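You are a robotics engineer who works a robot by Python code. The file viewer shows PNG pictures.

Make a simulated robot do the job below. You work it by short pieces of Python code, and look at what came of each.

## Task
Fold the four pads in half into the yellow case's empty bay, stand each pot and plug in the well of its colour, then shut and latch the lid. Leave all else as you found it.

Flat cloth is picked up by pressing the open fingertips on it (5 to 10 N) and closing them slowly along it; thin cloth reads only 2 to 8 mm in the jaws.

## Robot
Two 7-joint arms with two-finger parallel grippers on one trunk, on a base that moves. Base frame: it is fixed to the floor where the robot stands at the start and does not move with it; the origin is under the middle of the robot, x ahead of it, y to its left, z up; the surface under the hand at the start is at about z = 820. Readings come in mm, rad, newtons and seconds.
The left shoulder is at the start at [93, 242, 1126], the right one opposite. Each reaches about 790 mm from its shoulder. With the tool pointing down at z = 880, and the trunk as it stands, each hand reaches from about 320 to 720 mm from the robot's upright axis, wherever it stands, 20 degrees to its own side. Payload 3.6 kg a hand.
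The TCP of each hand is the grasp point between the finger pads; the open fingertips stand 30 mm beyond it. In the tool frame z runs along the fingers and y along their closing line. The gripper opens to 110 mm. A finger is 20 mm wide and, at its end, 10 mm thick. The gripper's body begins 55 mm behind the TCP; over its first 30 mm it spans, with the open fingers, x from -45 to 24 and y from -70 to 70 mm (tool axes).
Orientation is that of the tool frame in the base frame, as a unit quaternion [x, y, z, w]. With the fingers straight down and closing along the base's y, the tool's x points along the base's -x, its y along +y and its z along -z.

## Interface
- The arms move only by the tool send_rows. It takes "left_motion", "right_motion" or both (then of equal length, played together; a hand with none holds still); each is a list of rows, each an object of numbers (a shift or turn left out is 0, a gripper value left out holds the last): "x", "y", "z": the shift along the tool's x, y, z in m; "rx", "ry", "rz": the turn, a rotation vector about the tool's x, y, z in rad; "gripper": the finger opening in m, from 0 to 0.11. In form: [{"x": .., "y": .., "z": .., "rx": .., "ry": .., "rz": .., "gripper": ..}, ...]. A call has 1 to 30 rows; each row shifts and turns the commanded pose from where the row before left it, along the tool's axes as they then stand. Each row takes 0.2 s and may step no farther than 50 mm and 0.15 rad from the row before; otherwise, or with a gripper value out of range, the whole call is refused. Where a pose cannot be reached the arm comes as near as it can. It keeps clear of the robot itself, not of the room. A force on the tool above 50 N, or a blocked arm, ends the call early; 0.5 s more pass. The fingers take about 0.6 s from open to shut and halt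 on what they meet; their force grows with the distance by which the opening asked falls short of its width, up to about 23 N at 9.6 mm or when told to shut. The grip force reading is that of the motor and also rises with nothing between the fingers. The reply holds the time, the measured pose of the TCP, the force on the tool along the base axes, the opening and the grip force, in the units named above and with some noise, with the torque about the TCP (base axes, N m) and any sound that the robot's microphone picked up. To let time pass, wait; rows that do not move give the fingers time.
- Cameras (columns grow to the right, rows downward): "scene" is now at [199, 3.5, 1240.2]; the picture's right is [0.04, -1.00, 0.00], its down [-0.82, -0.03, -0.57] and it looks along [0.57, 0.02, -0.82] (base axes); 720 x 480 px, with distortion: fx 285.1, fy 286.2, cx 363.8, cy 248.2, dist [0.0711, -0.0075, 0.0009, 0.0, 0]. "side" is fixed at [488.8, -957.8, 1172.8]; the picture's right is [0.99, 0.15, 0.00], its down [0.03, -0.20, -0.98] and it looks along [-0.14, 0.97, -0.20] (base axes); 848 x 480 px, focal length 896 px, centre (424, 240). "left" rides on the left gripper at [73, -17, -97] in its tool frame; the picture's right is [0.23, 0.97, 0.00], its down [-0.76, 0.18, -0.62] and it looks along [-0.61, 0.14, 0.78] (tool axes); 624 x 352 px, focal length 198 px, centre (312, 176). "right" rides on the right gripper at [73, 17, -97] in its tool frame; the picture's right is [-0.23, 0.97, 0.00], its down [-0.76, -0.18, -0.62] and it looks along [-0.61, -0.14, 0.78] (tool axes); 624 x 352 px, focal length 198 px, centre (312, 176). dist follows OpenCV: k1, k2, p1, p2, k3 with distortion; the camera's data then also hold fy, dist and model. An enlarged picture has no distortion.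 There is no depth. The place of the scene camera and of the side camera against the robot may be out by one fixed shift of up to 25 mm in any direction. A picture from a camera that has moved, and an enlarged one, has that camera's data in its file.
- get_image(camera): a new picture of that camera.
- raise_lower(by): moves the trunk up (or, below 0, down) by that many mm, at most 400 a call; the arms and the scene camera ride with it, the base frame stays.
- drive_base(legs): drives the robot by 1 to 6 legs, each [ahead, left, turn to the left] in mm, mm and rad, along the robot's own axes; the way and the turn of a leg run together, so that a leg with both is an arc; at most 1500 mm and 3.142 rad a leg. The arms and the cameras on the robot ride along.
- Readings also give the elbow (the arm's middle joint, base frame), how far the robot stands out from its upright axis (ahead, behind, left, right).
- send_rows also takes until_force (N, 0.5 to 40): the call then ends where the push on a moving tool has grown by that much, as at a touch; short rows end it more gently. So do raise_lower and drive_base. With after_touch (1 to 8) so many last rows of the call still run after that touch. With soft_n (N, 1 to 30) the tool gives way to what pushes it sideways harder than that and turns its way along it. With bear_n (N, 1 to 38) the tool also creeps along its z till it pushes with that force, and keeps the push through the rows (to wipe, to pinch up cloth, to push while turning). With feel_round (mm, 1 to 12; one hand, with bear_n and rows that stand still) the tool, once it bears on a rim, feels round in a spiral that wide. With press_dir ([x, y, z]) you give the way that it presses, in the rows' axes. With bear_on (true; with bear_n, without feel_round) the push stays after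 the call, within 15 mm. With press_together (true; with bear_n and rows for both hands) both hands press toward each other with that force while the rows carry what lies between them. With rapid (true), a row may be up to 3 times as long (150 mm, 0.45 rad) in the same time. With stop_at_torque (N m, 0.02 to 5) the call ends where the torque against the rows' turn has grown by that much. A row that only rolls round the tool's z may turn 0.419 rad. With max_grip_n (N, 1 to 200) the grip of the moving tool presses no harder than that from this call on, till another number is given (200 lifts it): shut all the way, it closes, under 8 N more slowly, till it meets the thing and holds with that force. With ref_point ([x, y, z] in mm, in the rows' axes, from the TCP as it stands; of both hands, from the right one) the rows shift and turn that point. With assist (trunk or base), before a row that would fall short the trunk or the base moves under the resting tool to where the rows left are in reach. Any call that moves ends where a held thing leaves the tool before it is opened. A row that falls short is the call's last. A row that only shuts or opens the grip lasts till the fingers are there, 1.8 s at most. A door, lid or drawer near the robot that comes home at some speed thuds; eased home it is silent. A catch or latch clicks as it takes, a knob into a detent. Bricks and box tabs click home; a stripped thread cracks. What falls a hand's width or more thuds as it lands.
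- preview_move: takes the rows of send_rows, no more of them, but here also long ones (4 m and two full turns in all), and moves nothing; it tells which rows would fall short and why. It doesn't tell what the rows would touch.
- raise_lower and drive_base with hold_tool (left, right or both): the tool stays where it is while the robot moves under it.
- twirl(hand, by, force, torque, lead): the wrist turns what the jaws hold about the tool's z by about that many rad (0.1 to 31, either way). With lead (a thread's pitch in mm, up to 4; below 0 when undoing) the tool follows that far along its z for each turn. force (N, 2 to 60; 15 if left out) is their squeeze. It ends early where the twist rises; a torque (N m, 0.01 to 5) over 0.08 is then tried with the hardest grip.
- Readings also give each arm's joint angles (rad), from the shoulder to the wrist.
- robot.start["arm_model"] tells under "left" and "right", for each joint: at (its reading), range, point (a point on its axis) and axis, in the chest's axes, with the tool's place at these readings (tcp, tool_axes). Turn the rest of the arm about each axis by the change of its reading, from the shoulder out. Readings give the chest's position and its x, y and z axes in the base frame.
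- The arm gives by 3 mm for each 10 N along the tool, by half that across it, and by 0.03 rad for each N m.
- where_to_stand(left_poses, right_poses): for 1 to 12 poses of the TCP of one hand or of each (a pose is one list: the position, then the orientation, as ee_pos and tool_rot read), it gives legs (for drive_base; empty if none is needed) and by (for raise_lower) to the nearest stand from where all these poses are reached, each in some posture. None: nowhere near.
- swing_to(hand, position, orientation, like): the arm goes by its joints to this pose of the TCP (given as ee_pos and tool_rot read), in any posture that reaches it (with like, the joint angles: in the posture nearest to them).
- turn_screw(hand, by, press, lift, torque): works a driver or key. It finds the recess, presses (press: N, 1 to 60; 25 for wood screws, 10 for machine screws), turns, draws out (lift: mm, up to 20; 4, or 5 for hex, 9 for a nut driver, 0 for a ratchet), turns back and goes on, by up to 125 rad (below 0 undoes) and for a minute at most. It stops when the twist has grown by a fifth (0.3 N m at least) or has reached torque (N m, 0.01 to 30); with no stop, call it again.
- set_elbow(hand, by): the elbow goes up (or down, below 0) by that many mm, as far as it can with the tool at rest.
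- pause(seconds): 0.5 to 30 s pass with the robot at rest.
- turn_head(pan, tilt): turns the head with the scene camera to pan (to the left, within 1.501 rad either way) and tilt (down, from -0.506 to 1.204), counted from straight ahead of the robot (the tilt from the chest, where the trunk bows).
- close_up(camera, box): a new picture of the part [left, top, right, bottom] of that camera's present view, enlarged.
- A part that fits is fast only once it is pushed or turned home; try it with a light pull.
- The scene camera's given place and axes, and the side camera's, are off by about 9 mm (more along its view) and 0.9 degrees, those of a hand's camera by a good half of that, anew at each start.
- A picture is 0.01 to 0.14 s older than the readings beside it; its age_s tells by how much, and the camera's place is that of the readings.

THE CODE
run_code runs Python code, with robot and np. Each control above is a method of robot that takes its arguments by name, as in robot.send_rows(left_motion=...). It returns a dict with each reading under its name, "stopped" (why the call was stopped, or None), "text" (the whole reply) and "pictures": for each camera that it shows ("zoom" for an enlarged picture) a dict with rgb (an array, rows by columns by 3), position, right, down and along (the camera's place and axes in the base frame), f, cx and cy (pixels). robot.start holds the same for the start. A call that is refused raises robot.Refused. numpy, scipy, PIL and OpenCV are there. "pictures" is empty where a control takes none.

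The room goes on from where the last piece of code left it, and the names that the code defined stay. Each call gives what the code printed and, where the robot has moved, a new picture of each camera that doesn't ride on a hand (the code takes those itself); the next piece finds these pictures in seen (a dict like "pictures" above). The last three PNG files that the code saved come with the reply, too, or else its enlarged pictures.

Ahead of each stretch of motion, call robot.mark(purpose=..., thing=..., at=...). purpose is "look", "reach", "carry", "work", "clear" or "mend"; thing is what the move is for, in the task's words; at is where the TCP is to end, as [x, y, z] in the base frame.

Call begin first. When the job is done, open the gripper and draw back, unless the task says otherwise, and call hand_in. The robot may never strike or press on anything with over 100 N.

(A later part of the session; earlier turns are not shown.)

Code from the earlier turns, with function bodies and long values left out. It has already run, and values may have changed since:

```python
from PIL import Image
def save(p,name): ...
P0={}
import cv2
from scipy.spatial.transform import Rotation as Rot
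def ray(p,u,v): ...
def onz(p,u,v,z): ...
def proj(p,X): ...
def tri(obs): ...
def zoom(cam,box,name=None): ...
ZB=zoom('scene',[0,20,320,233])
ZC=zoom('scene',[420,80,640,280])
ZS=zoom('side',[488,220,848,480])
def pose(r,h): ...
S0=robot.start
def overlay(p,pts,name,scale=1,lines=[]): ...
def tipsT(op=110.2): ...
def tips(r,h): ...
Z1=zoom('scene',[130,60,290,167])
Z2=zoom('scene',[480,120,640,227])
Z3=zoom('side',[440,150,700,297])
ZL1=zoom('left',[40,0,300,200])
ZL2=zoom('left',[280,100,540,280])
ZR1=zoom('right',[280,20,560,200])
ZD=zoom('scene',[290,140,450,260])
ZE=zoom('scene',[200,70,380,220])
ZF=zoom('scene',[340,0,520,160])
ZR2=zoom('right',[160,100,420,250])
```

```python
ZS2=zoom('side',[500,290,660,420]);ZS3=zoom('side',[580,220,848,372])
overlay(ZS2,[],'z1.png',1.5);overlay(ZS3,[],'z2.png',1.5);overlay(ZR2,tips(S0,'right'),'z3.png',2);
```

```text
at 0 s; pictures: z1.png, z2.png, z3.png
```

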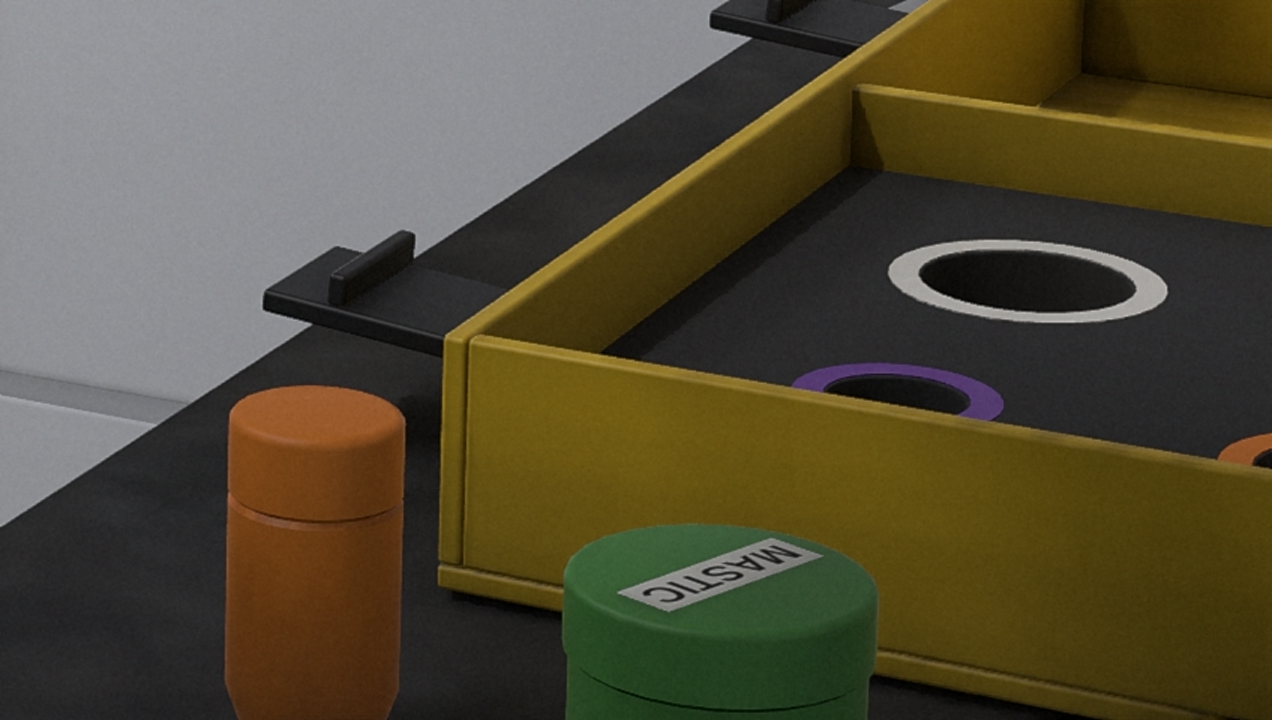

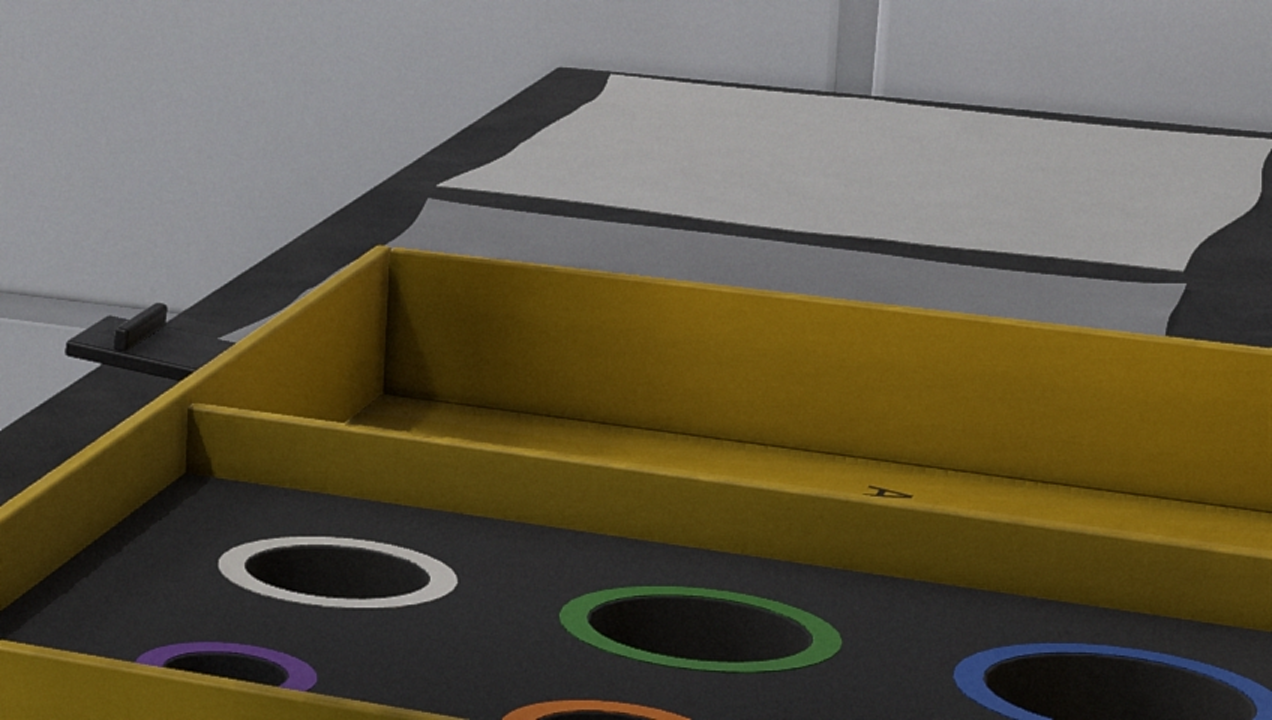

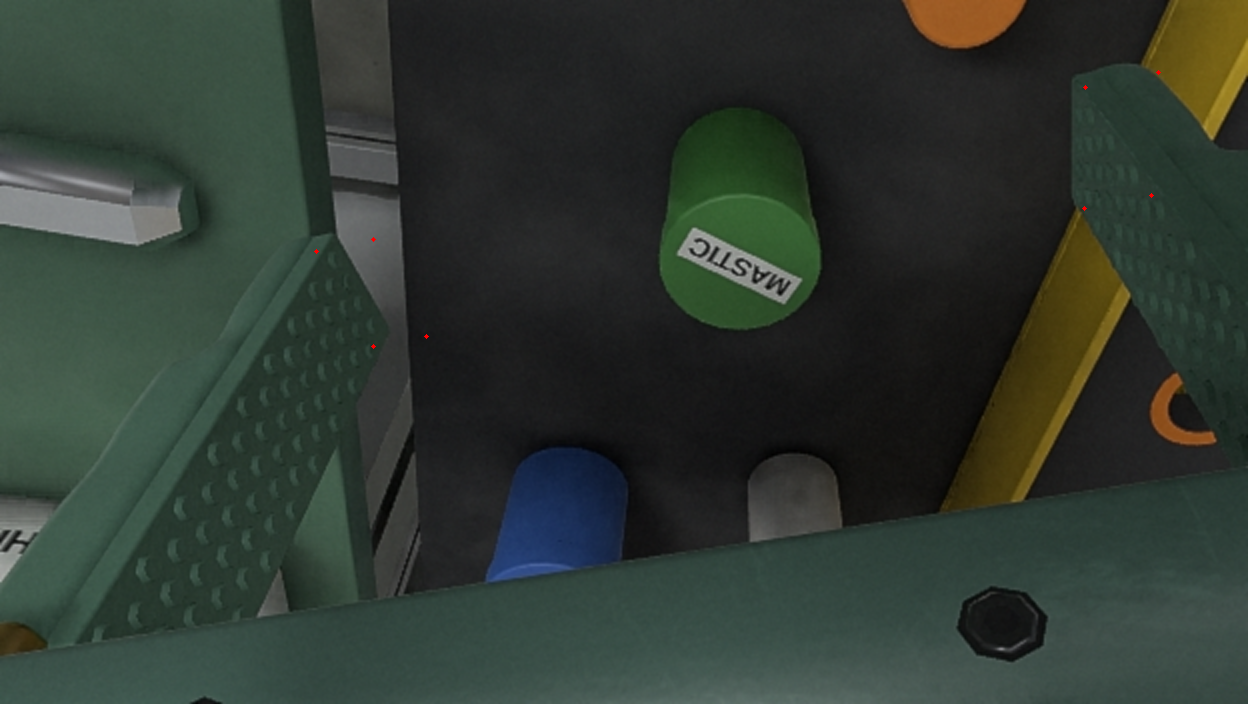

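```python
from scipy.optimize import least_squares
CAMS=['scene','side','left','right']
OBS=[]  # cam,pic,u,v,id,handkey
def ob(cam,pic,s,hk=None,**pts):
    for k,(u,v) in pts.items(): OBS.append((cam,pic,u/s,v/s,k,hk))
ob('scene',ZD,1.5,FRt=(821,521),FRb=(794,631),Wwhite=(407,268),Wpurple=(657,347),Worange=(750,179),Wgreen=(516,111),LRr=(526,661),LRl=(407,624))
ob('scene',ZE,1.5,FLt=(170,424),FLb=(218,520),BLt=(580,68),DVf=(591,555),DVb=(908,163),LLr=(271,630),LLl=(195,600),floorBL=(598,158))
ob('scene',ZF,1.5,BRt=(691,557),Wblue=(320,597),Wred=(492,643))
ob('scene',ZB,1,gfr=(391,390),gfl=(187,308),wfr=(165,303),wfl=(0,237),wbl=(217,127))
ob('scene',Z1,1.5,wbr=(288,257),gbl=(342,264),yfr=(326,221),pfl=(380,228))
ob('scene',ZC,1,Torange=(225,373),Tgreen=(316,300),Twhite=(278,159),Tblue=(413,170))
ob('side',ZS2,1.5,FRt=(445,337),FRb=(439,584),Wwhite=(1028,281),LRr=(263,292),LRl=(337,247),Torange=(317,416),Tgreen=(720,580))
ob('side',ZS3,1.5,FLt=(378,246),DVf=(196,404),Wgreen=(700,629),LLr=(66,344),LLl=(110,316),gfr=(218,339),gfl=(428,199),wfr=(437,185),wfl=(610,75),wbr=(1184,270),gbl=(1186,284),tabFL=(559,67),floorFL=(385,394))
ob('side',ZS,1,Wblue=(787,270),Twhite=(743,355),Tblue=(755,430))
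ob('left',ZL1,2,'L0',FRt=(211,25),FRb=(352,28),BRt=(253,667),DVf=(902,446),Wpurple=(497,328),Worange=(471,486),Wred=(450,612),LRl=(633,30))
ob('left',ZL2,2,'L0',FLt=(410,317),FLb=(392,252),LLr=(338,80),LLl=(404,127),gfr=(557,200),gfl=(836,413),wfr=(864,426),wfl=(1045,565),tabFL=(1085,551))
ob('right',ZR1,2,'R0',FRt=(657,306),FRb=(598,259),DVf=(1236,421),Wwhite=(910,510),LRr=(934,87),LRl=(1043,110),Torange=(402,300),Tgreen=(212,531))
FOB=[] # cam,pic,u,v,tool point,reading,hand,handkey
def fob(cam,pic,s,r,h,hk,lst):
    for (x,y,z),(u,v) in lst: FOB.append((cam,pic,u/s,v/s,np.array([x,y,z],float),pose(r,h),hk))
a=55.1;b=64.3;w=10.3
fob('scene',Z1,1.5,S0,'left','L0',[((-w,a,30),(320,456)),((w,a,30),(281,516)),((w,-a,30),(878,529)),((w,-b,30),(933,528))])
fob('scene',Z2,1.5,S0,'right','R0',[((-w,-a,30),(815,446)),((w,-a,30),(859,521)),((w,a,30),(214,501)),((w,b,30),(157,500))])
fob('side',Z3,1.5,S0,'right','R0',[((w,-b,30),(238,658)),((-w,-b,30),(369,662)),((-w,a,30),(397,508))])
fob('side',Z3,1.5,S0,'left','L0',[((w,-b,30),(607,184)),((-w,-b,30),(693,185))])
fob('left',ZL1,2,S0,'left','L0',[((w,-a,30),(808,428)),((-w,-a,30),(810,518))])
fob('left',ZL2,2,S0,'left','L0',[((w,a,30),(524,208)),((-w,a,30),(479,286))])
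fob('right',ZR2,2,S0,'right','R0',[((w,a,30),(1073,78)),((-w,a,30),(1073,204)),((w,-a,30),(333,233)),((-w,-a,30),(390,331))])
def corr(p,c,extra=None):
    q=dict(p);M=np.array([p['right'],p['down'],p['along']]).T
    U,_,Vt=np.linalg.svd(M);M=U@Vt
    M2=M@Rot.from_rotvec(c[3:6]).as_matrix()
    q['position']=np.array(p['position'])+M@c[:3]+(0 if extra is None else extra)
    q['right'],q['down'],q['along']=M2.T
    return q
def BA(verbose=True):
    ids=sorted({o[4] for o in OBS});hks=sorted({o[5] for o in OBS if o[5]}|{o[6] for o in FOB})
    X0=[]
    for i in ids:
        oo=[(o[1],o[2],o[3]) for o in OBS if o[4]==i]
        X0.append(tri(oo)[0] if len({o[0]+str(o[5]) for o in OBS if o[4]==i})>1 else onz(*oo[0],850))
    n=len(ids);ix={k:i for i,k in enumerate(ids)}
    def unpack(x):
        C={c:x[6*i:6*i+6] for i,c in enumerate(CAMS)};sh=x[24:30].reshape(2,3)
        H={k:x[30+6*i:36+6*i] for i,k in enumerate(hks)};o=30+6*len(hks)
        return C,sh,H,x[o:o+3*n].reshape(-1,3),x[o+3*n:]
    def cam(c,p,C,sh,H,hk):
        if c=='scene': return corr(p,C[c],sh[0]+(H[hk][:3] if hk and hk[0]=='S' else 0))
        if c=='side': return corr(p,C[c],sh[1])
        q=corr(p,C[c],H[hk][:3]);Rr=Rot.from_rotvec(H[hk][3:]).as_matrix()
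        for k in('right','down','along'): q[k]=Rr@q[k]
        return q
    def res(x):
        C,sh,H,X,e=unpack(x);r=[];cache={}
        for c,p,u,v,i,hk in OBS:
            if id(p) not in cache: cache[id(p)]=cam(c,p,C,sh,H,hk)
            q=cache[id(p)];d=np.linalg.norm(X[ix[i]]-q['position'])
            r+=list((proj(q,X[ix[i]])-[u,v])/p['f']*d/(0.4+d*0.0007))
        for c,p,u,v,t,(pp,Rm),hk in FOB:
            q=cam(c,p,C,sh,H,hk);Y=pp+Rm@t+H[hk][:3]
            if c in('left','right'): Y=q['position']+Rot.from_rotvec(H[hk][3:]).as_matrix()@(Y-q['position'])
            d=np.linalg.norm(Y-q['position'])
            r+=list((proj(q,Y)-[u,v])/p['f']*d/0.7)
        for c in CAMS:
            s=1 if c in('scene','side') else .6
            r+=list(C[c][:3]/(6*s))+list(C[c][3:]/(0.01*s))
        r+=list(sh.ravel()/13)
        for k in hks: r+=list(H[k][:3]/2.2)+list(H[k][3:]/0.004)
        for i in ids:
            z=X[ix[i],2]
            if i[0]=='W': r.append((z-e[0])/0.3)
            elif i in('FRt','FLt','BRt','BLt','DVf','DVb'): r.append((z-e[1])/0.5)
            elif i in('gfr','gfl','gbl','gbr','wfr','wfl','wbl','wbr','yfr','yfl','ybl','ybr','pfl','pfr','pbl','pbr'): r.append((z-e[2])/0.5)
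            elif i.startswith('tab'): r.append((z-e[2]+2)/1)
            elif i.startswith('floor'): r.append((z-e[2]-5)/3)
        r.append((e[2]-822)/5)
        return np.array(r)
    x0=np.concatenate([np.zeros(30+6*len(hks)),np.ravel(X0),[855,875,822]])
    s=least_squares(res,x0,x_scale='jac',loss='soft_l1',f_scale=2)
    C,sh,H,X,e=unpack(s.x)
    if verbose:
        print('rms',np.sqrt(np.mean(s.fun**2)))
        for c in CAMS: print(c,C[c][:3],np.degrees(C[c][3:]).round(2))
        print(sh,{k:(v[:3],np.degrees(v[3:]).round(2)) for k,v in H.items()},e)
    return C,sh,H,{k:X[ix[k]] for k in ids},e
CC,SH,HH,PT,EE=BA()
def fix(cam,p):
    return corr(p,CC[cam],SH[0] if cam=='scene' else SH[1] if cam=='side' else None)
eu=PT['FLt']-PT['FRt'];eu[2]=0;eu/=np.linalg.norm(eu);ew=np.array([eu[1],-eu[0],0]);O=PT['FRt']*[1,1,0]
print('heading',np.degrees(np.arctan2(ew[1],ew[0])))
def toC(X): X=np.array(X,float)-O; return np.array([X@ew,X@eu,X[2]])
def toB(c): return O+c[0]*ew+c[1]*eu+np.array([0,0,c[2]])
for k,v in PT.items(): print(k,v,toC(v))
```

```text
rms 0.6585161268530726
scene [-0.8  2.9 -0.8] [-0.4  0.2 -0.1]
side [-1.2  1.9  2.1] [ 0.3 -0.   0. ]
left [ 3.7 -1.4  1.5] [-0.1 -0.2  0.4]
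right [2.1 0.4 4.9] [ 0.1  0.6 -0.1]
[[-15.6   3.5  -4.6]
 [ -7.1   7.3 -11.6]] {'L0': (array([ 0.2, -4. ,  2.7]), array([ 0. , -0.2, -0.2])), 'R0': (array([ 0.3,  3.3, -2.7]), array([-0. ,  0.1, -0. ]))} [851.9 871.9 824.3]
heading -21.955303058838446
BLt [913.9 194.7 871.9] [308.1 406.5 871.9]
BRt [ 760.  -182.4  871.9] [306.3  -0.8 871.9]
DVb [831.9  25.2 871.9] [295.4 218.6 871.9]
DVf [563.7 133.6 870.7] [  6.1 218.9 870.7]
FLb [624.7 307.6 826.8] [ -2.4 403.1 826.8]
FLt [628.2 309.9 872.2] [  0.  406.6 872.2]
FRb [475.1 -65.9 824.5] [ -1.5   0.8 824.5]
FRt [476.2 -67.2 872.3] [  0.    0.  872.3]
LLl [547.8 279.8 857.1] [-63.3 348.6 857.1]
LLr [535.  248.4 856.1] [-63.4 314.6 856.1]
LRl [451.5  42.5 854.8] [-63.9  92.5 854.8]
LRr [438.5   9.6 855.7] [-63.6  57.1 855.7]
Tblue [ 655.2 -322.3  888.1] [ 261.4 -169.7  888.1]
Tgreen [ 517.7 -215.7  883.7] [  94.  -122.2  883.7]
Torange [ 453.7 -144.5  882.3] [  8.1 -80.2 882.3]
Twhite [ 674.8 -224.6  880.8] [243.1 -71.8 880.8]
Wblue [751.4 -14.  851.9] [235.4 152.2 851.9]
Wgreen [669.3  19.7 851.9] [146.6 152.8 851.9]
Worange [637.1 -58.4 851.9] [145.9  68.3 851.9]
Wpurple [559.2 -26.6 851.9] [ 61.8  68.6 851.9]
Wred [719.3 -92.  852. ] [234.7  67.8 852. ]
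Wwhite [591.6  52.2 851.9] [ 62.4 153.8 851.9]
floorBL [906.3 191.6 829.3] [302.2 400.8 829.3]
floorFL [630.9 304.5 829.3] [  4.5 402.5 829.3]
gbl [913.  505.2 824.4] [191.1 694.1 824.4]
gfl [678.7 605.6 824.3] [-63.7 699.6 824.3]
gfr [581.1 374.1 824.3] [-67.7 448.5 824.3]
pfl [940.5 500.8 824.3] [218.3 700.3 824.3]
tabFL [764.7 880.9 822.5] [-86.9 987.2 822.5]
wbl [1017.6  761.2  824.3] [192.4 970.7 824.3]
wbr [918.2 528.4 824.2] [187.3 717.6 824.2]
wfl [782.9 862.7 824.3] [-63.3 977.1 824.3]
wfr [684.9 630.1 824.3] [-67.2 724.7 824.3]
yfr [944.8 524.  824.3] [213.5 723.5 824.3]
at 0 s; pictures: none, as the robot has not moved
```

```python
Sc=fix('scene',P0['scene'])
print('robot',toC([0,0,0]))
for uv in [(0,462),(100,360),(190,270),(222,240)]: print('wall',toC(onz(Sc,*uv,0)))
for uv in [(192,284),(427,396),(453,409)]: print('foot',toC(onz(Sc,*uv,0)))
for uv in [(556,353),(300,254),(575,125),(470,102),(290,60),(579,357),(720,410)]: print('table',toC(onz(Sc,*uv,822)))
for uv in [(360,441),(285,470),(445,475)]: print('base',onz(Sc,*uv,300),onz(Sc,*uv,700))
Sd=fix('side',P0['side'])
def ony(p,u,v,y):
    o,d=ray(p,u,v); return o+d*(y-o[1])/d[1]
for uv in [(305,120),(285,280),(278,380),(240,430),(225,470)]: print('trunk',ony(Sd,*uv,0))
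for uv in [(397,95),(410,115),(430,70),(475,115),(475,150),(562,120),(562,165),(467,80),(552,80),(472,50),(548,50)]:
    X=ony(Sd,*uv,-210);p,Rm=pose(S0,'right');print('hand',uv,Rm.T@(X-p))
z=zoom('scene',[0,120,360,480],'z1.png');z=zoom('scene',[260,280,600,480],'z2.png');z=zoom('side',[250,0,650,230],'z3.png')
```

```text
robot [-466.8 -115.8    0. ]
wall [-768.4 1037.8    0. ]
wall [-436.  1037.3    0. ]
wall [  14.8 1024.5    0. ]
wall [ 221.  1007.1    0. ]
foot [-40.4 961.2   0. ]
foot [ -46.5 -195.5    0. ]
foot [ -46.6 -294.6    0. ]
table [ -91.9 -236.2  822. ]
table [-97.4 169.6 822. ]
table [ 486.7 -238.1  822. ]
table [497.7   9.2 822. ]
table [502.2 563.1 822. ]
table [ -84.5 -263.3  822. ]
table [ -80.1 -407.2  822. ]
base [204.7  15.9 300. ] [194.3  12.4 700. ]
base [141.8 202.5 300. ] [158.4 119.1 700. ]
base [ 147.2 -199.9  300. ] [ 161.4 -111.   700. ]
trunk [ 209.3    0.  1099.6]
trunk [181.3   0.  920.2]
trunk [169.2   0.  801. ]
trunk [120.7   0.  736.6]
trunk [ 99.9  -0.  684.6]
hand (397, 95) [  91.5    0.3 -111.1]
hand (410, 115) [ 80.8   0.3 -94.7]
hand (430, 70) [  63.8    0.5 -131.3]
hand (475, 115) [ 26.8   0.5 -94.8]
hand (475, 150) [ 26.6   0.4 -66.1]
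hand (562, 120) [-43.9   0.7 -90.9]
hand (562, 165) [-44.7   0.6 -54.4]
hand (467, 80) [  33.4    0.6 -123.1]
hand (552, 80) [ -35.2    0.8 -122.8]
hand (472, 50) [  29.4    0.7 -147. ]
hand (548, 50) [ -31.6    0.9 -146.5]
at 0 s; pictures: z1.png, z2.png, z3.png
```

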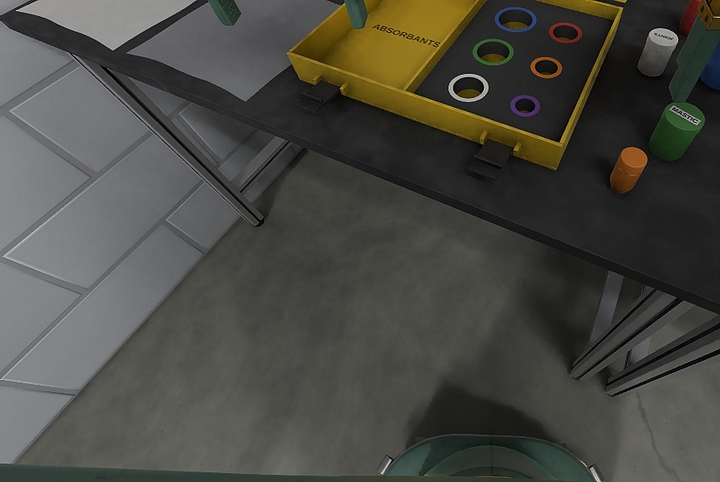

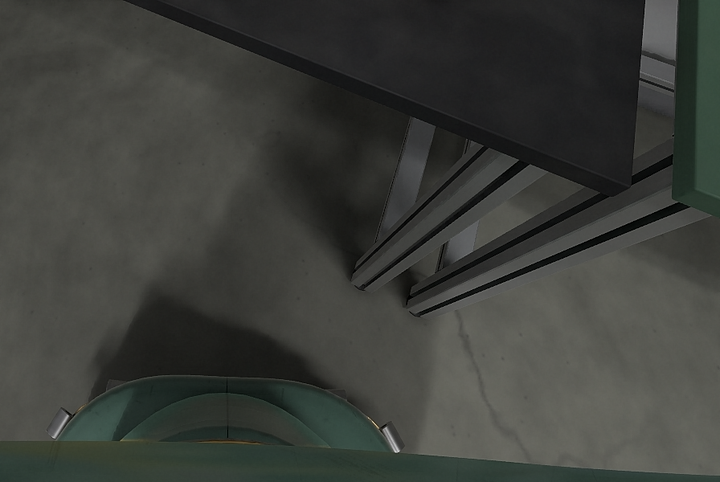

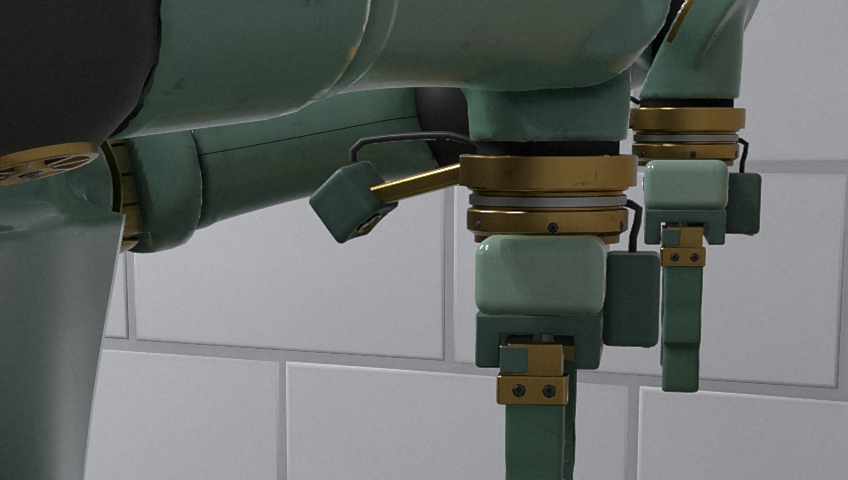

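```python
AM=S0['arm_model']
def fk(h,q,full=False):
    m=AM[h];T=np.eye(4);pts=[];axs=[]
    for i in range(7):
        ax=np.array(m['axis'][i]);ax=ax/np.linalg.norm(ax);p=np.array(m['point'][i])
        pts.append(T[:3,:3]@p+T[:3,3]);axs.append(T[:3,:3]@ax)
        Ri=Rot.from_rotvec(ax*(q[i]-m['at'][i])).as_matrix();Ti=np.eye(4);Ti[:3,:3]=Ri;Ti[:3,3]=p-Ri@p
        T=T@Ti
    p=T[:3,:3]@np.array(m['tcp'])+T[:3,3];Rm=T[:3,:3]@np.array(m['tool_axes']).T
    return (p,Rm,np.array(pts),np.array(axs)) if full else (p,Rm)
def chest_of(r): return np.array(r['chest position'],float),np.array(r['chest axes'],float).T
def chest_at(x,y,hd,pitch=0.205,dz=0):
    Rz=Rot.from_euler('z',hd).as_matrix()
    return np.array([x,y,0])+Rz@np.array([362*np.sin(pitch),0,775.3+362*np.cos(pitch)+dz]),Rz@Rot.from_euler('y',pitch).as_matrix()
def ik(h,ch,p,Rm,q0,it=60,center=0.0):
    cp,cR=ch;pt=cR.T@(p-cp);Rt=cR.T@Rm;q=np.array(q0,float);rg=np.array(AM[h]['range'])
    for _ in range(it):
        pp,RR,pts,axs=fk(h,q,True)
        e=np.concatenate([(pt-pp)/300,Rot.from_matrix(Rt@RR.T).as_rotvec()])
        if np.linalg.norm(e)<5e-4 and center==0: break
        J=np.vstack([np.cross(axs,pp-pts).T/300,axs.T])
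        Ji=J.T@np.linalg.inv(J@J.T+1e-3*np.eye(6));dq=Ji@e
        dq*=min(1,0.3/(np.abs(dq).max()+1e-9));q=np.clip(q+dq,rg[:,0]+.03,rg[:,1]-.03)
    pp,RR,pts,axs=fk(h,q,True)
    return q,np.linalg.norm(pt-pp)+300*np.linalg.norm(Rot.from_matrix(Rt@RR.T).as_rotvec()),(cR@pts.T).T+cp
for h in('left','right'):
    p,Rm,pts,_=fk(h,S0[h+'_joint angles'],True);cp,cR=chest_of(S0);print(cp+cR@p,(cR@pts.T).T+cp)
HD=np.arctan2(ew[1],ew[0]);ez=np.array([0,0,1.])
def down(yaw=0,lean=0,roll=0):
    """yaw: rel. to the case's depth direction; lean>0: fingertips point forward; roll>0: fingertips point to the left"""
    return Rot.from_euler('z',HD+yaw).as_matrix()@Rot.from_euler('x',roll).as_matrix()@Rot.from_euler('y',-lean).as_matrix()@np.diag([-1.,1,-1])
def quat(Rm): return [float(x) for x in Rot.from_matrix(Rm).as_quat()]
def stand(w,u,hd,pitch=0.205):
    X=toB([w,u,0]);return chest_at(X[0],X[1],HD+hd,pitch)
def test(st,seq,q=None):
    q=q or {h:np.array(S0[h+'_joint angles']) for h in('left','right')}
    for name,h,c,Rm in seq:
        q[h],e,pts=ik(h,st,toB(c),Rm,q[h])
        print(' ',name,h,'err %.0f'%e,np.array2string(q[h],precision=2),'elbow',toC(pts[3]))
seq=[('grey','left',[-28,572,852],down()),('grey','right',[152,572,852],down()),
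('up','left',[20,480,1040],down()),('up','right',[200,480,1040],down()),
('bay','left',[63,380,980],down()),('bay','right',[243,380,980],down()),
('end','left',[63,260,870],down()),('end','right',[243,260,870],down())]
for s in[(-380,380,.35),(-360,400,.2),(-380,430,.38)]:
    print(s);test(stand(*s),seq)
print(robot.where_to_stand(left_poses=[list(toB([253,849,852]))+quat(down())])['text'])
print(robot.where_to_stand(left_poses=[list(toB([343,924,852]))+quat(down(np.pi/2))],right_poses=[list(toB([343,774,852]))+quat(down(np.pi/2))])['text'])
```

```text
[ 499.5  202.2 1041. ] [[  92.7  173.7 1126. ]
 [  92.7  241.7 1126. ]
 [ 159.9  305.5 1139.1]
 [ 335.7  433.2 1176. ]
 [ 405.2  369.3 1197.2]
 [ 500.8  201.9 1231.1]
 [ 500.5  201.9 1176.1]]
[ 439.8 -210.3 1023.9] [[  92.7 -173.7 1126. ]
 [  92.7 -241.7 1126. ]
 [ 148.5 -314.1 1146. ]
 [ 300.8 -464.8 1197.4]
 [ 362.5 -391.1 1207.8]
 [ 438.6 -210.7 1213.9]
 [ 439.  -210.7 1159. ]]
(-380, 380, 0.35)
  grey left err 0 [ 1.51  0.44 -1.58  2.04  1.92 -1.92  1.87] elbow [-145.3  836.5 1048.7]
  grey right err 0 [ 1.69  0.08 -1.73  1.14 -2.08  1.66 -2.22] elbow [  81.   296.3 1094.6]
  up left err 0 [ 1.98  0.1  -1.45  1.71  2.49 -2.07  1.98] elbow [ -88.9  745.6 1192.7]
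  up right err 0 [ 2.07  0.34 -1.71  1.28 -1.94  1.97 -2.51] elbow [  90.4  212.8 1210. ]
  bay left err 0 [ 1.83 -0.25 -1.49  1.31  2.28 -2.03  1.9 ] elbow [ -63.1  639.4 1145.7]
  bay right err 0 [ 1.98  0.61 -1.76  1.41 -1.98  1.85 -2.6 ] elbow [  94.6  131.6 1176.4]
  end left err 224 [ 1.55 -0.37 -1.57  0.91  1.95 -1.9   1.79] elbow [ -71.3  600.5 1062.6]
  end right err 0 [ 1.79  0.93 -1.8   1.58 -2.04  1.61 -2.62] elbow [  67.2   38.8 1122.5]
(-360, 400, 0.2)
  grey left err 0 [ 1.52  0.59 -1.62  2.25  1.89 -1.89  2.07] elbow [ -86.5  855.2 1055.3]
  grey right err 0 [ 1.69 -0.1  -1.74  1.06 -2.07  1.66 -2.27] elbow [  67.   300.2 1093.8]
  up left err 0 [ 2.01  0.25 -1.47  1.91  2.51 -2.02  2.15] elbow [ -32.8  763.2 1201.2]
  up right err 0 [ 2.06  0.17 -1.69  1.21 -1.92  1.96 -2.55] elbow [  78.   218.2 1211.4]
  bay left err 0 [ 1.86 -0.09 -1.51  1.54  2.3  -1.99  2.09] elbow [  -5.   660.8 1152.7]
  bay right err 0 [ 1.97  0.43 -1.74  1.34 -1.96  1.85 -2.63] elbow [  84.7  137.8 1177.7]
  end left err 104 [ 1.56 -0.37 -1.58  1.05  1.97 -1.89  1.95] elbow [ -21.   572.1 1066.6]
  end right err 0 [ 1.78  0.75 -1.79  1.52 -2.04  1.62 -2.65] elbow [  60.3   44.  1121.2]
(-380, 430, 0.38)
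  grey left err 0 [ 1.54  0.25 -1.61  1.96  1.93 -1.9   1.95] elbow [-122.7  845.4 1051.1]
  grey right err 0 [ 1.7   0.3  -1.73  1.41 -2.11  1.65 -2.14] elbow [ 103.3  292.2 1097.8]
  up left err 0 [ 1.98 -0.09 -1.44  1.57  2.48 -2.07  2.  ] elbow [ -83.3  747.9 1193.4]
  up right err 0 [ 2.09  0.55 -1.72  1.49 -1.95  1.97 -2.49] elbow [  96.1  210.5 1210. ]
  bay left err 71 [ 1.89 -0.37 -1.53  1.09  2.31 -1.96  1.82] elbow [ -73.1  661.7 1158.3]
  bay right err 0 [ 2.01  0.8  -1.79  1.54 -1.99  1.86 -2.63] elbow [  87.1  136.2 1176. ]
  end left err 365 [ 1.53 -0.37 -1.58  0.79  1.94 -1.9   1.81] elbow [ -79.2  659.2 1057.6]
  end right err 0 [ 1.82  1.1  -1.84  1.64 -2.04  1.6  -2.7 ] elbow [  49.    55.5 1125.7]
legs: [[375.0, 375.0, 0.0], [0.0, 0.0, -0.524]]
by: 0.0
legs: [[525.0, 675.0, 0.0], [0.0, 0.0, -0.262]]
by: 0.0
at 0 s; pictures: scene, side
```

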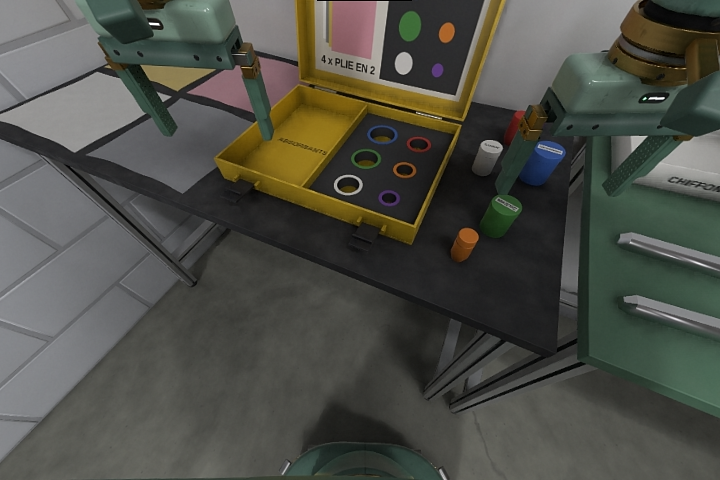

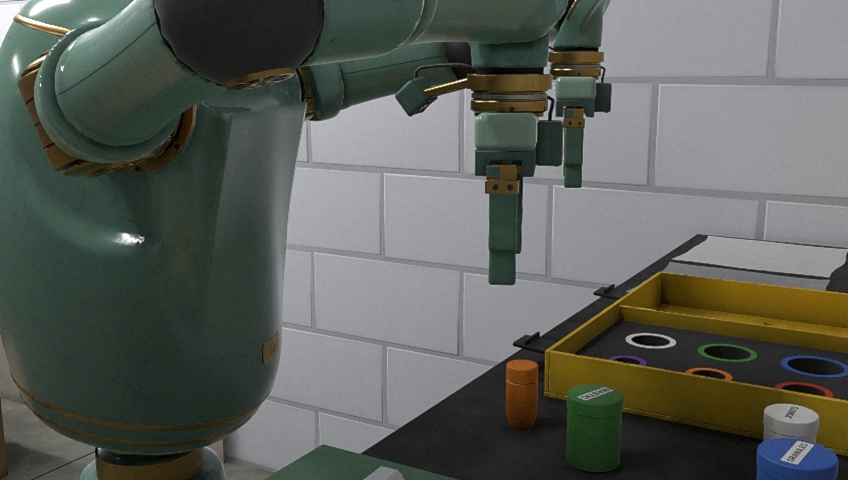

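```python
def rowdict(dp,rv,g=None):
    d=dict(x=float(dp[0])/1000,y=float(dp[1])/1000,z=float(dp[2])/1000,rx=float(rv[0]),ry=float(rv[1]),rz=float(rv[2]))
    if g is not None: d['gripper']=float(np.clip(g,0,110))/1000
    return d
def rows_from(p,Rm,poses):
    out=[]
    for w in poses:
        p2,R2=w[0],w[1];g=w[2] if len(w)>2 else None
        out.append(rowdict(Rm.T@(p2-p),Rot.from_matrix(Rm.T@R2).as_rotvec(),g));p,Rm=p2,R2
    return out
def emu(st,c,Rm):
    w,u,hd=st;X=toB([w,u,0]);Rz=Rot.from_euler('z',-(HD+hd)).as_matrix()
    return Rz@(toB(c)-X),Rz@Rm
def prev(st,Ls,Rs):
    kw={}
    if Ls: kw['left_motion']=rows_from(*pose(S0,'left'),[emu(st,*x) for x in Ls])
    if Rs: kw['right_motion']=rows_from(*pose(S0,'right'),[emu(st,*x) for x in Rs])
    try: return robot.preview_move(**kw)['text']
    except robot.Refused as e: return 'refused '+str(e)
D=down()
Ls=[([-28,572,900],D),([-28,572,852],D),([20,520,1040],D),([63,400,1040],D),([63,380,960],D),([63,260,875],D)]
Rs=[([c[0]+180,c[1],c[2]],D) for c,_ in Ls]
for st in[(-350,380,0.1),(-330,400,0.0),(-370,340,0.2),(-330,440,-0.1)]:
    print(st,prev(st,Ls,Rs))
```

```text
(-350, 380, 0.1) every row is in reach
(-330, 400, 0.0) left hand would fall short: row 1, 2, 3 (row 1: joint 4 at its end (1 is at the shoulder); short by 28.0 mm and 0.0 rad; the last pose is in reach with the trunk moved by -100.0 mm; with assist the robot looks for a place from which the rows are in reach)
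(-370, 340, 0.2) every row is in reach
(-330, 440, -0.1) left hand would fall short: row 1, 2, 3 (row 1: joint 4 at its end (1 is at the shoulder); short by 44.0 mm and 0.017 rad; the last pose is in reach with the trunk moved by -100.0 mm; with assist the robot looks for a place from which the rows are in reach)
at 0 s; pictures: scene, side
```

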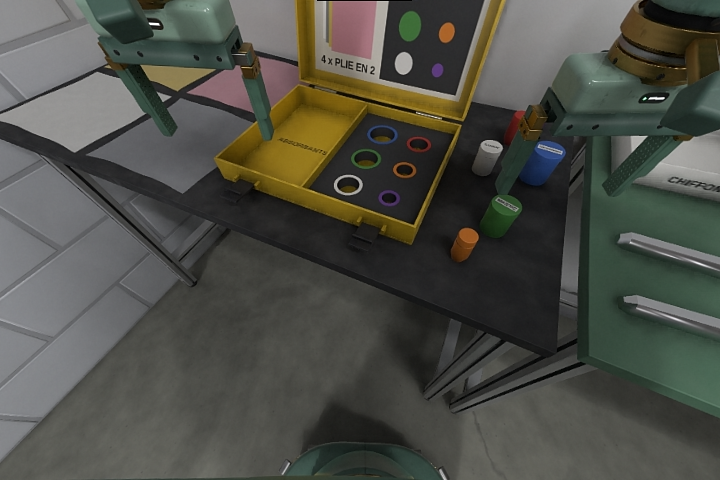

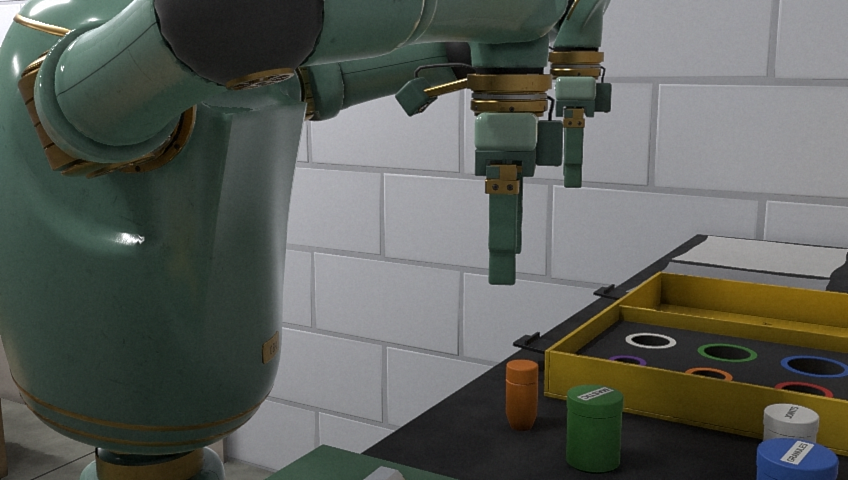

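```python
ST=S0
def upd(r):
    global ST
    ST=r;return r
def brief(r=None):
    r=r or ST
    print('t',r['time'],'stopped',r['stopped'])
    for h in('left','right'):
        p,Rm=pose(r,h)
        print(' ',h,toC(p),'F',np.array(r[h+'_contact_force']),'M',r[h+'_moment'],'open',r[h+'_opening'],'grip',r[h+'_gripper_force'],'elbow',toC(r[h+'_elbow']),'q',r[h+'_joint angles'])
    x,y,hd=r['robot x, y, heading'];print('  base',toC([x,y,0])[:2],round(hd-HD,3),'chest',r['chest position'],[ (k,v) for k,v in r.items() if 'sound' in k or 'heard' in k])
def leg_to(w,u,hd):
    x,y,h0=ST['robot x, y, heading'];X=toB([w,u,0]);d=Rot.from_euler('z',-h0).apply([X[0]-x,X[1]-y,0])[:2];th=HD+hd-h0
    if abs(th)>1e-4:
        V=np.array([[np.sin(th),-(1-np.cos(th))],[1-np.cos(th),np.sin(th)]])/th;d=np.linalg.solve(V,d)
    return [float(d[0]),float(d[1]),float(th)]
leg=leg_to(-350,380,0.1);print(leg)
robot.mark(purpose='reach',thing='grey pad',at=[float(x) for x in toB([-28,572,852])])
upd(robot.drive_base(legs=[leg]));brief()
robot.mark(purpose='look',thing='pads',at=ST['left_ee_pos'] if isinstance(ST['left_ee_pos'],list) else list(map(float,ST['left_ee_pos'])))
upd(robot.turn_head(pan=0.25,tilt=0.85));print(ST['text'])
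```

```text
[232.60448467839936, 454.5916605960129, -0.2811923266499132]
t 3.7 stopped None
  left [ 123.2  640.1 1041.2] F [ 0.2  0.3 -0.1] M [-0.04, 0.01, -0.01] open 110.2 grip 0.1 elbow [ -65.8  850.3 1175.9] q [1.97, 0.75, -1.494, 1.78, 2.524, -2.178, 1.826]
  right [ 109.5  223.6 1023.9] F [-0.1  0.   0.1] M [0.01, -0.01, 0.0] open 110.2 grip 0.0 elbow [  -0.2  -45.4 1198. ] q [2.122, 0.885, -1.688, 2.065, -1.946, 1.948, -2.601]
  base [-353.1  384.4] 0.115 chest [364.7, 400.0, 1129.9] []
time: 4.8
left_ee_pos: [829.6, 479.8, 1041.0]
left_tool_rot: [0.131, 0.991, 0.002, -0.002]
left_contact_force: [0.0, 0.1, 0.3]
left_moment: [-0.01, -0.01, 0.01]
left_opening: 110.2
left_gripper_force: 0.0
left_joint angles: [1.97, 0.75, -1.494, 1.78, 2.524, -2.178, 1.826]
left_elbow: [733.1, 746.1, 1175.9]
right_ee_pos: [661.3, 98.6, 1023.6]
right_tool_rot: [0.138, 0.99, 0.001, 0.003]
right_contact_force: [-0.1, 0.1, 0.0]
right_moment: [-0.01, -0.01, 0.0]
right_opening: 110.2
right_gripper_force: 0.2
right_joint angles: [2.122, 0.885, -1.688, 2.065, -1.946, 1.948, -2.601]
right_elbow: [458.1, -108.9, 1196.9]
trunk travel left (down, up): [-243.0, 520.0]
robot x, y, heading: [292.2, 421.1, -0.266]
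stands out: [560.0, 300.0, 500.0, 530.0]
chest position: [364.1, 399.2, 1129.7]
chest axes: [[0.9431, -0.2624, -0.204], [0.2681, 0.9634, 0.0], [0.1965, -0.0547, 0.979]]
head pan, tilt: [0.248, 0.85]
at 5 s; pictures: scene, side
```

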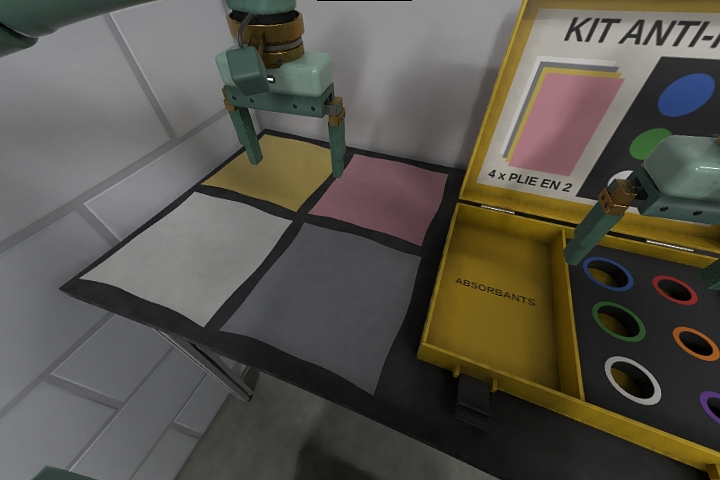

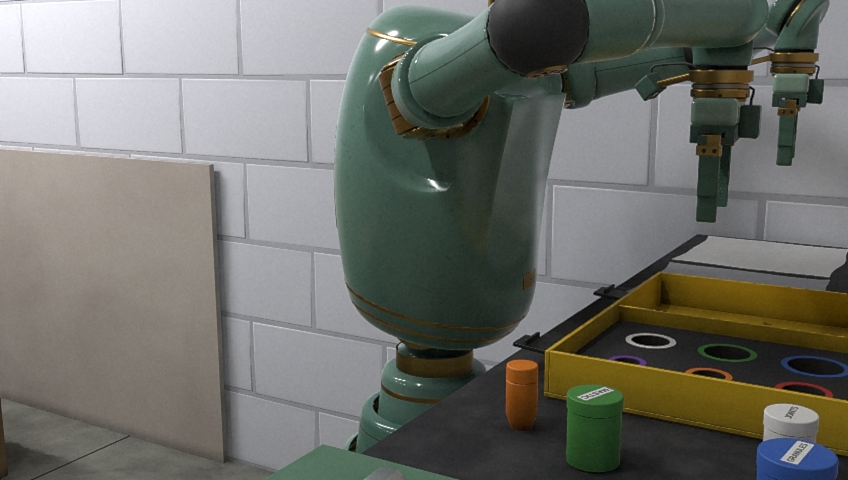

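```python
S1=ST
A1=zoom('scene',[50,110,350,340]);A2=zoom('scene',[200,130,500,410]);A3=zoom('scene',[400,180,720,440])
overlay(A1,[],'z1.png',1.5);overlay(A2,[],'z2.png',1.5);overlay(A3,[],'z3.png',1.5);
```

```text
at 5 s; pictures: z1.png, z2.png, z3.png
```

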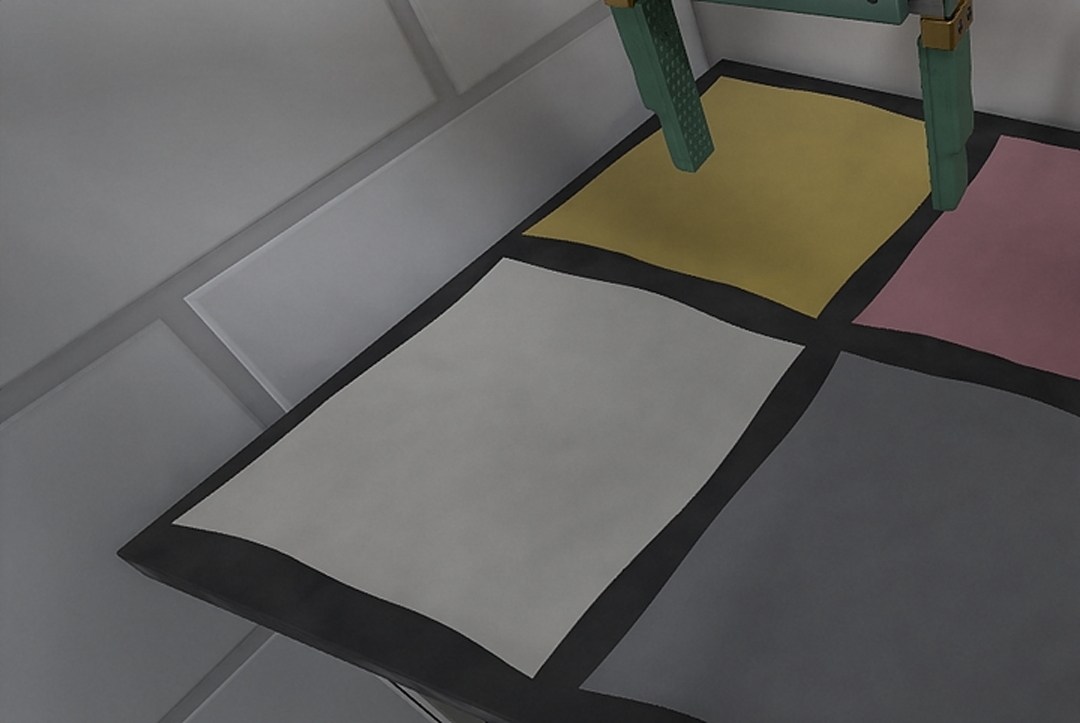

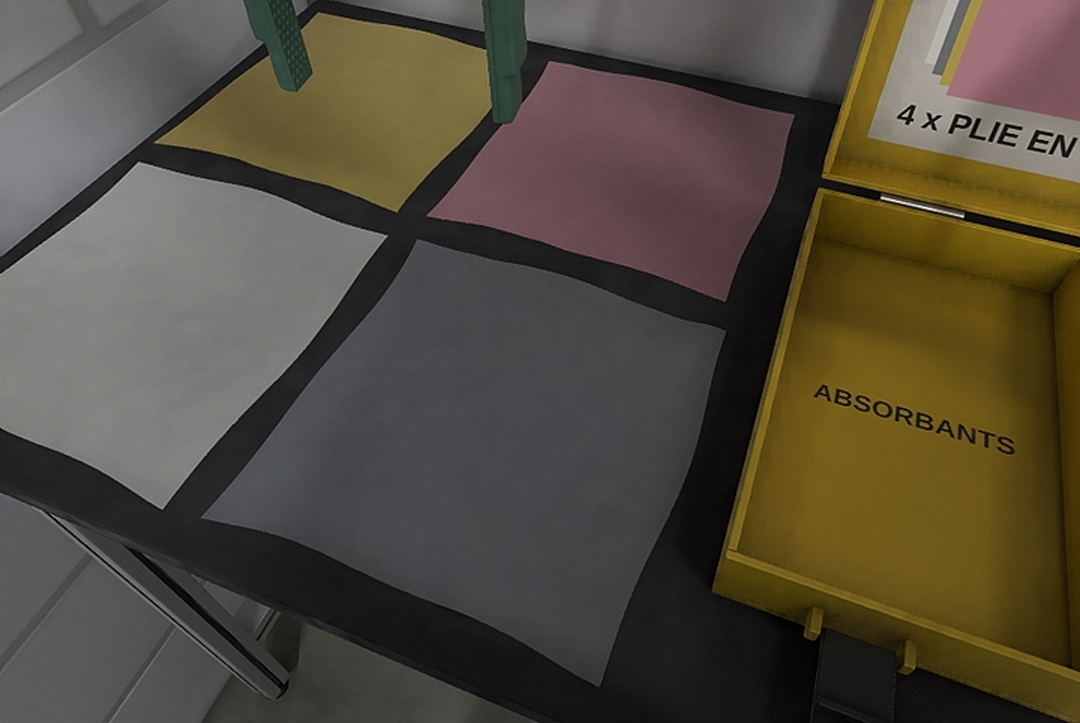

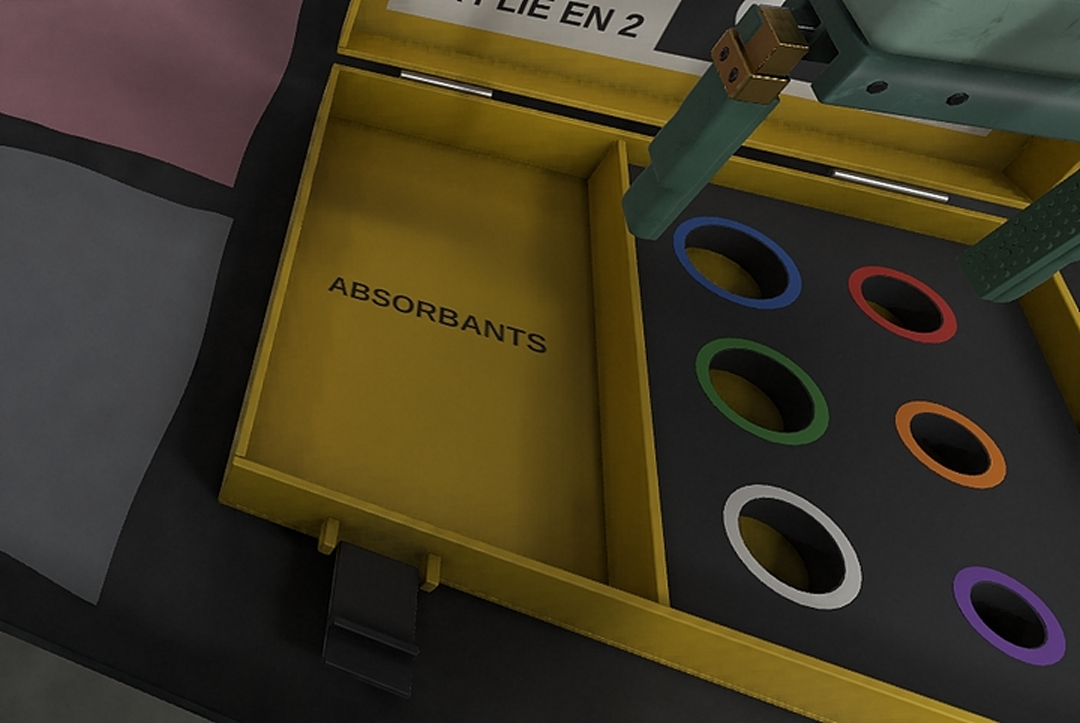

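```python
def pic(c): return robot.get_image(camera=c)['pictures'][c]
L1=pic('left');R1=pic('right')
overlay(L1,[],'z1.png',2);overlay(R1,[],'z2.png',2);
A4=zoom('side',[640,110,848,240]);overlay(A4,[],'z3.png',1.5);
```

```text
at 5 s; pictures: z1.png, z2.png, z3.png
```

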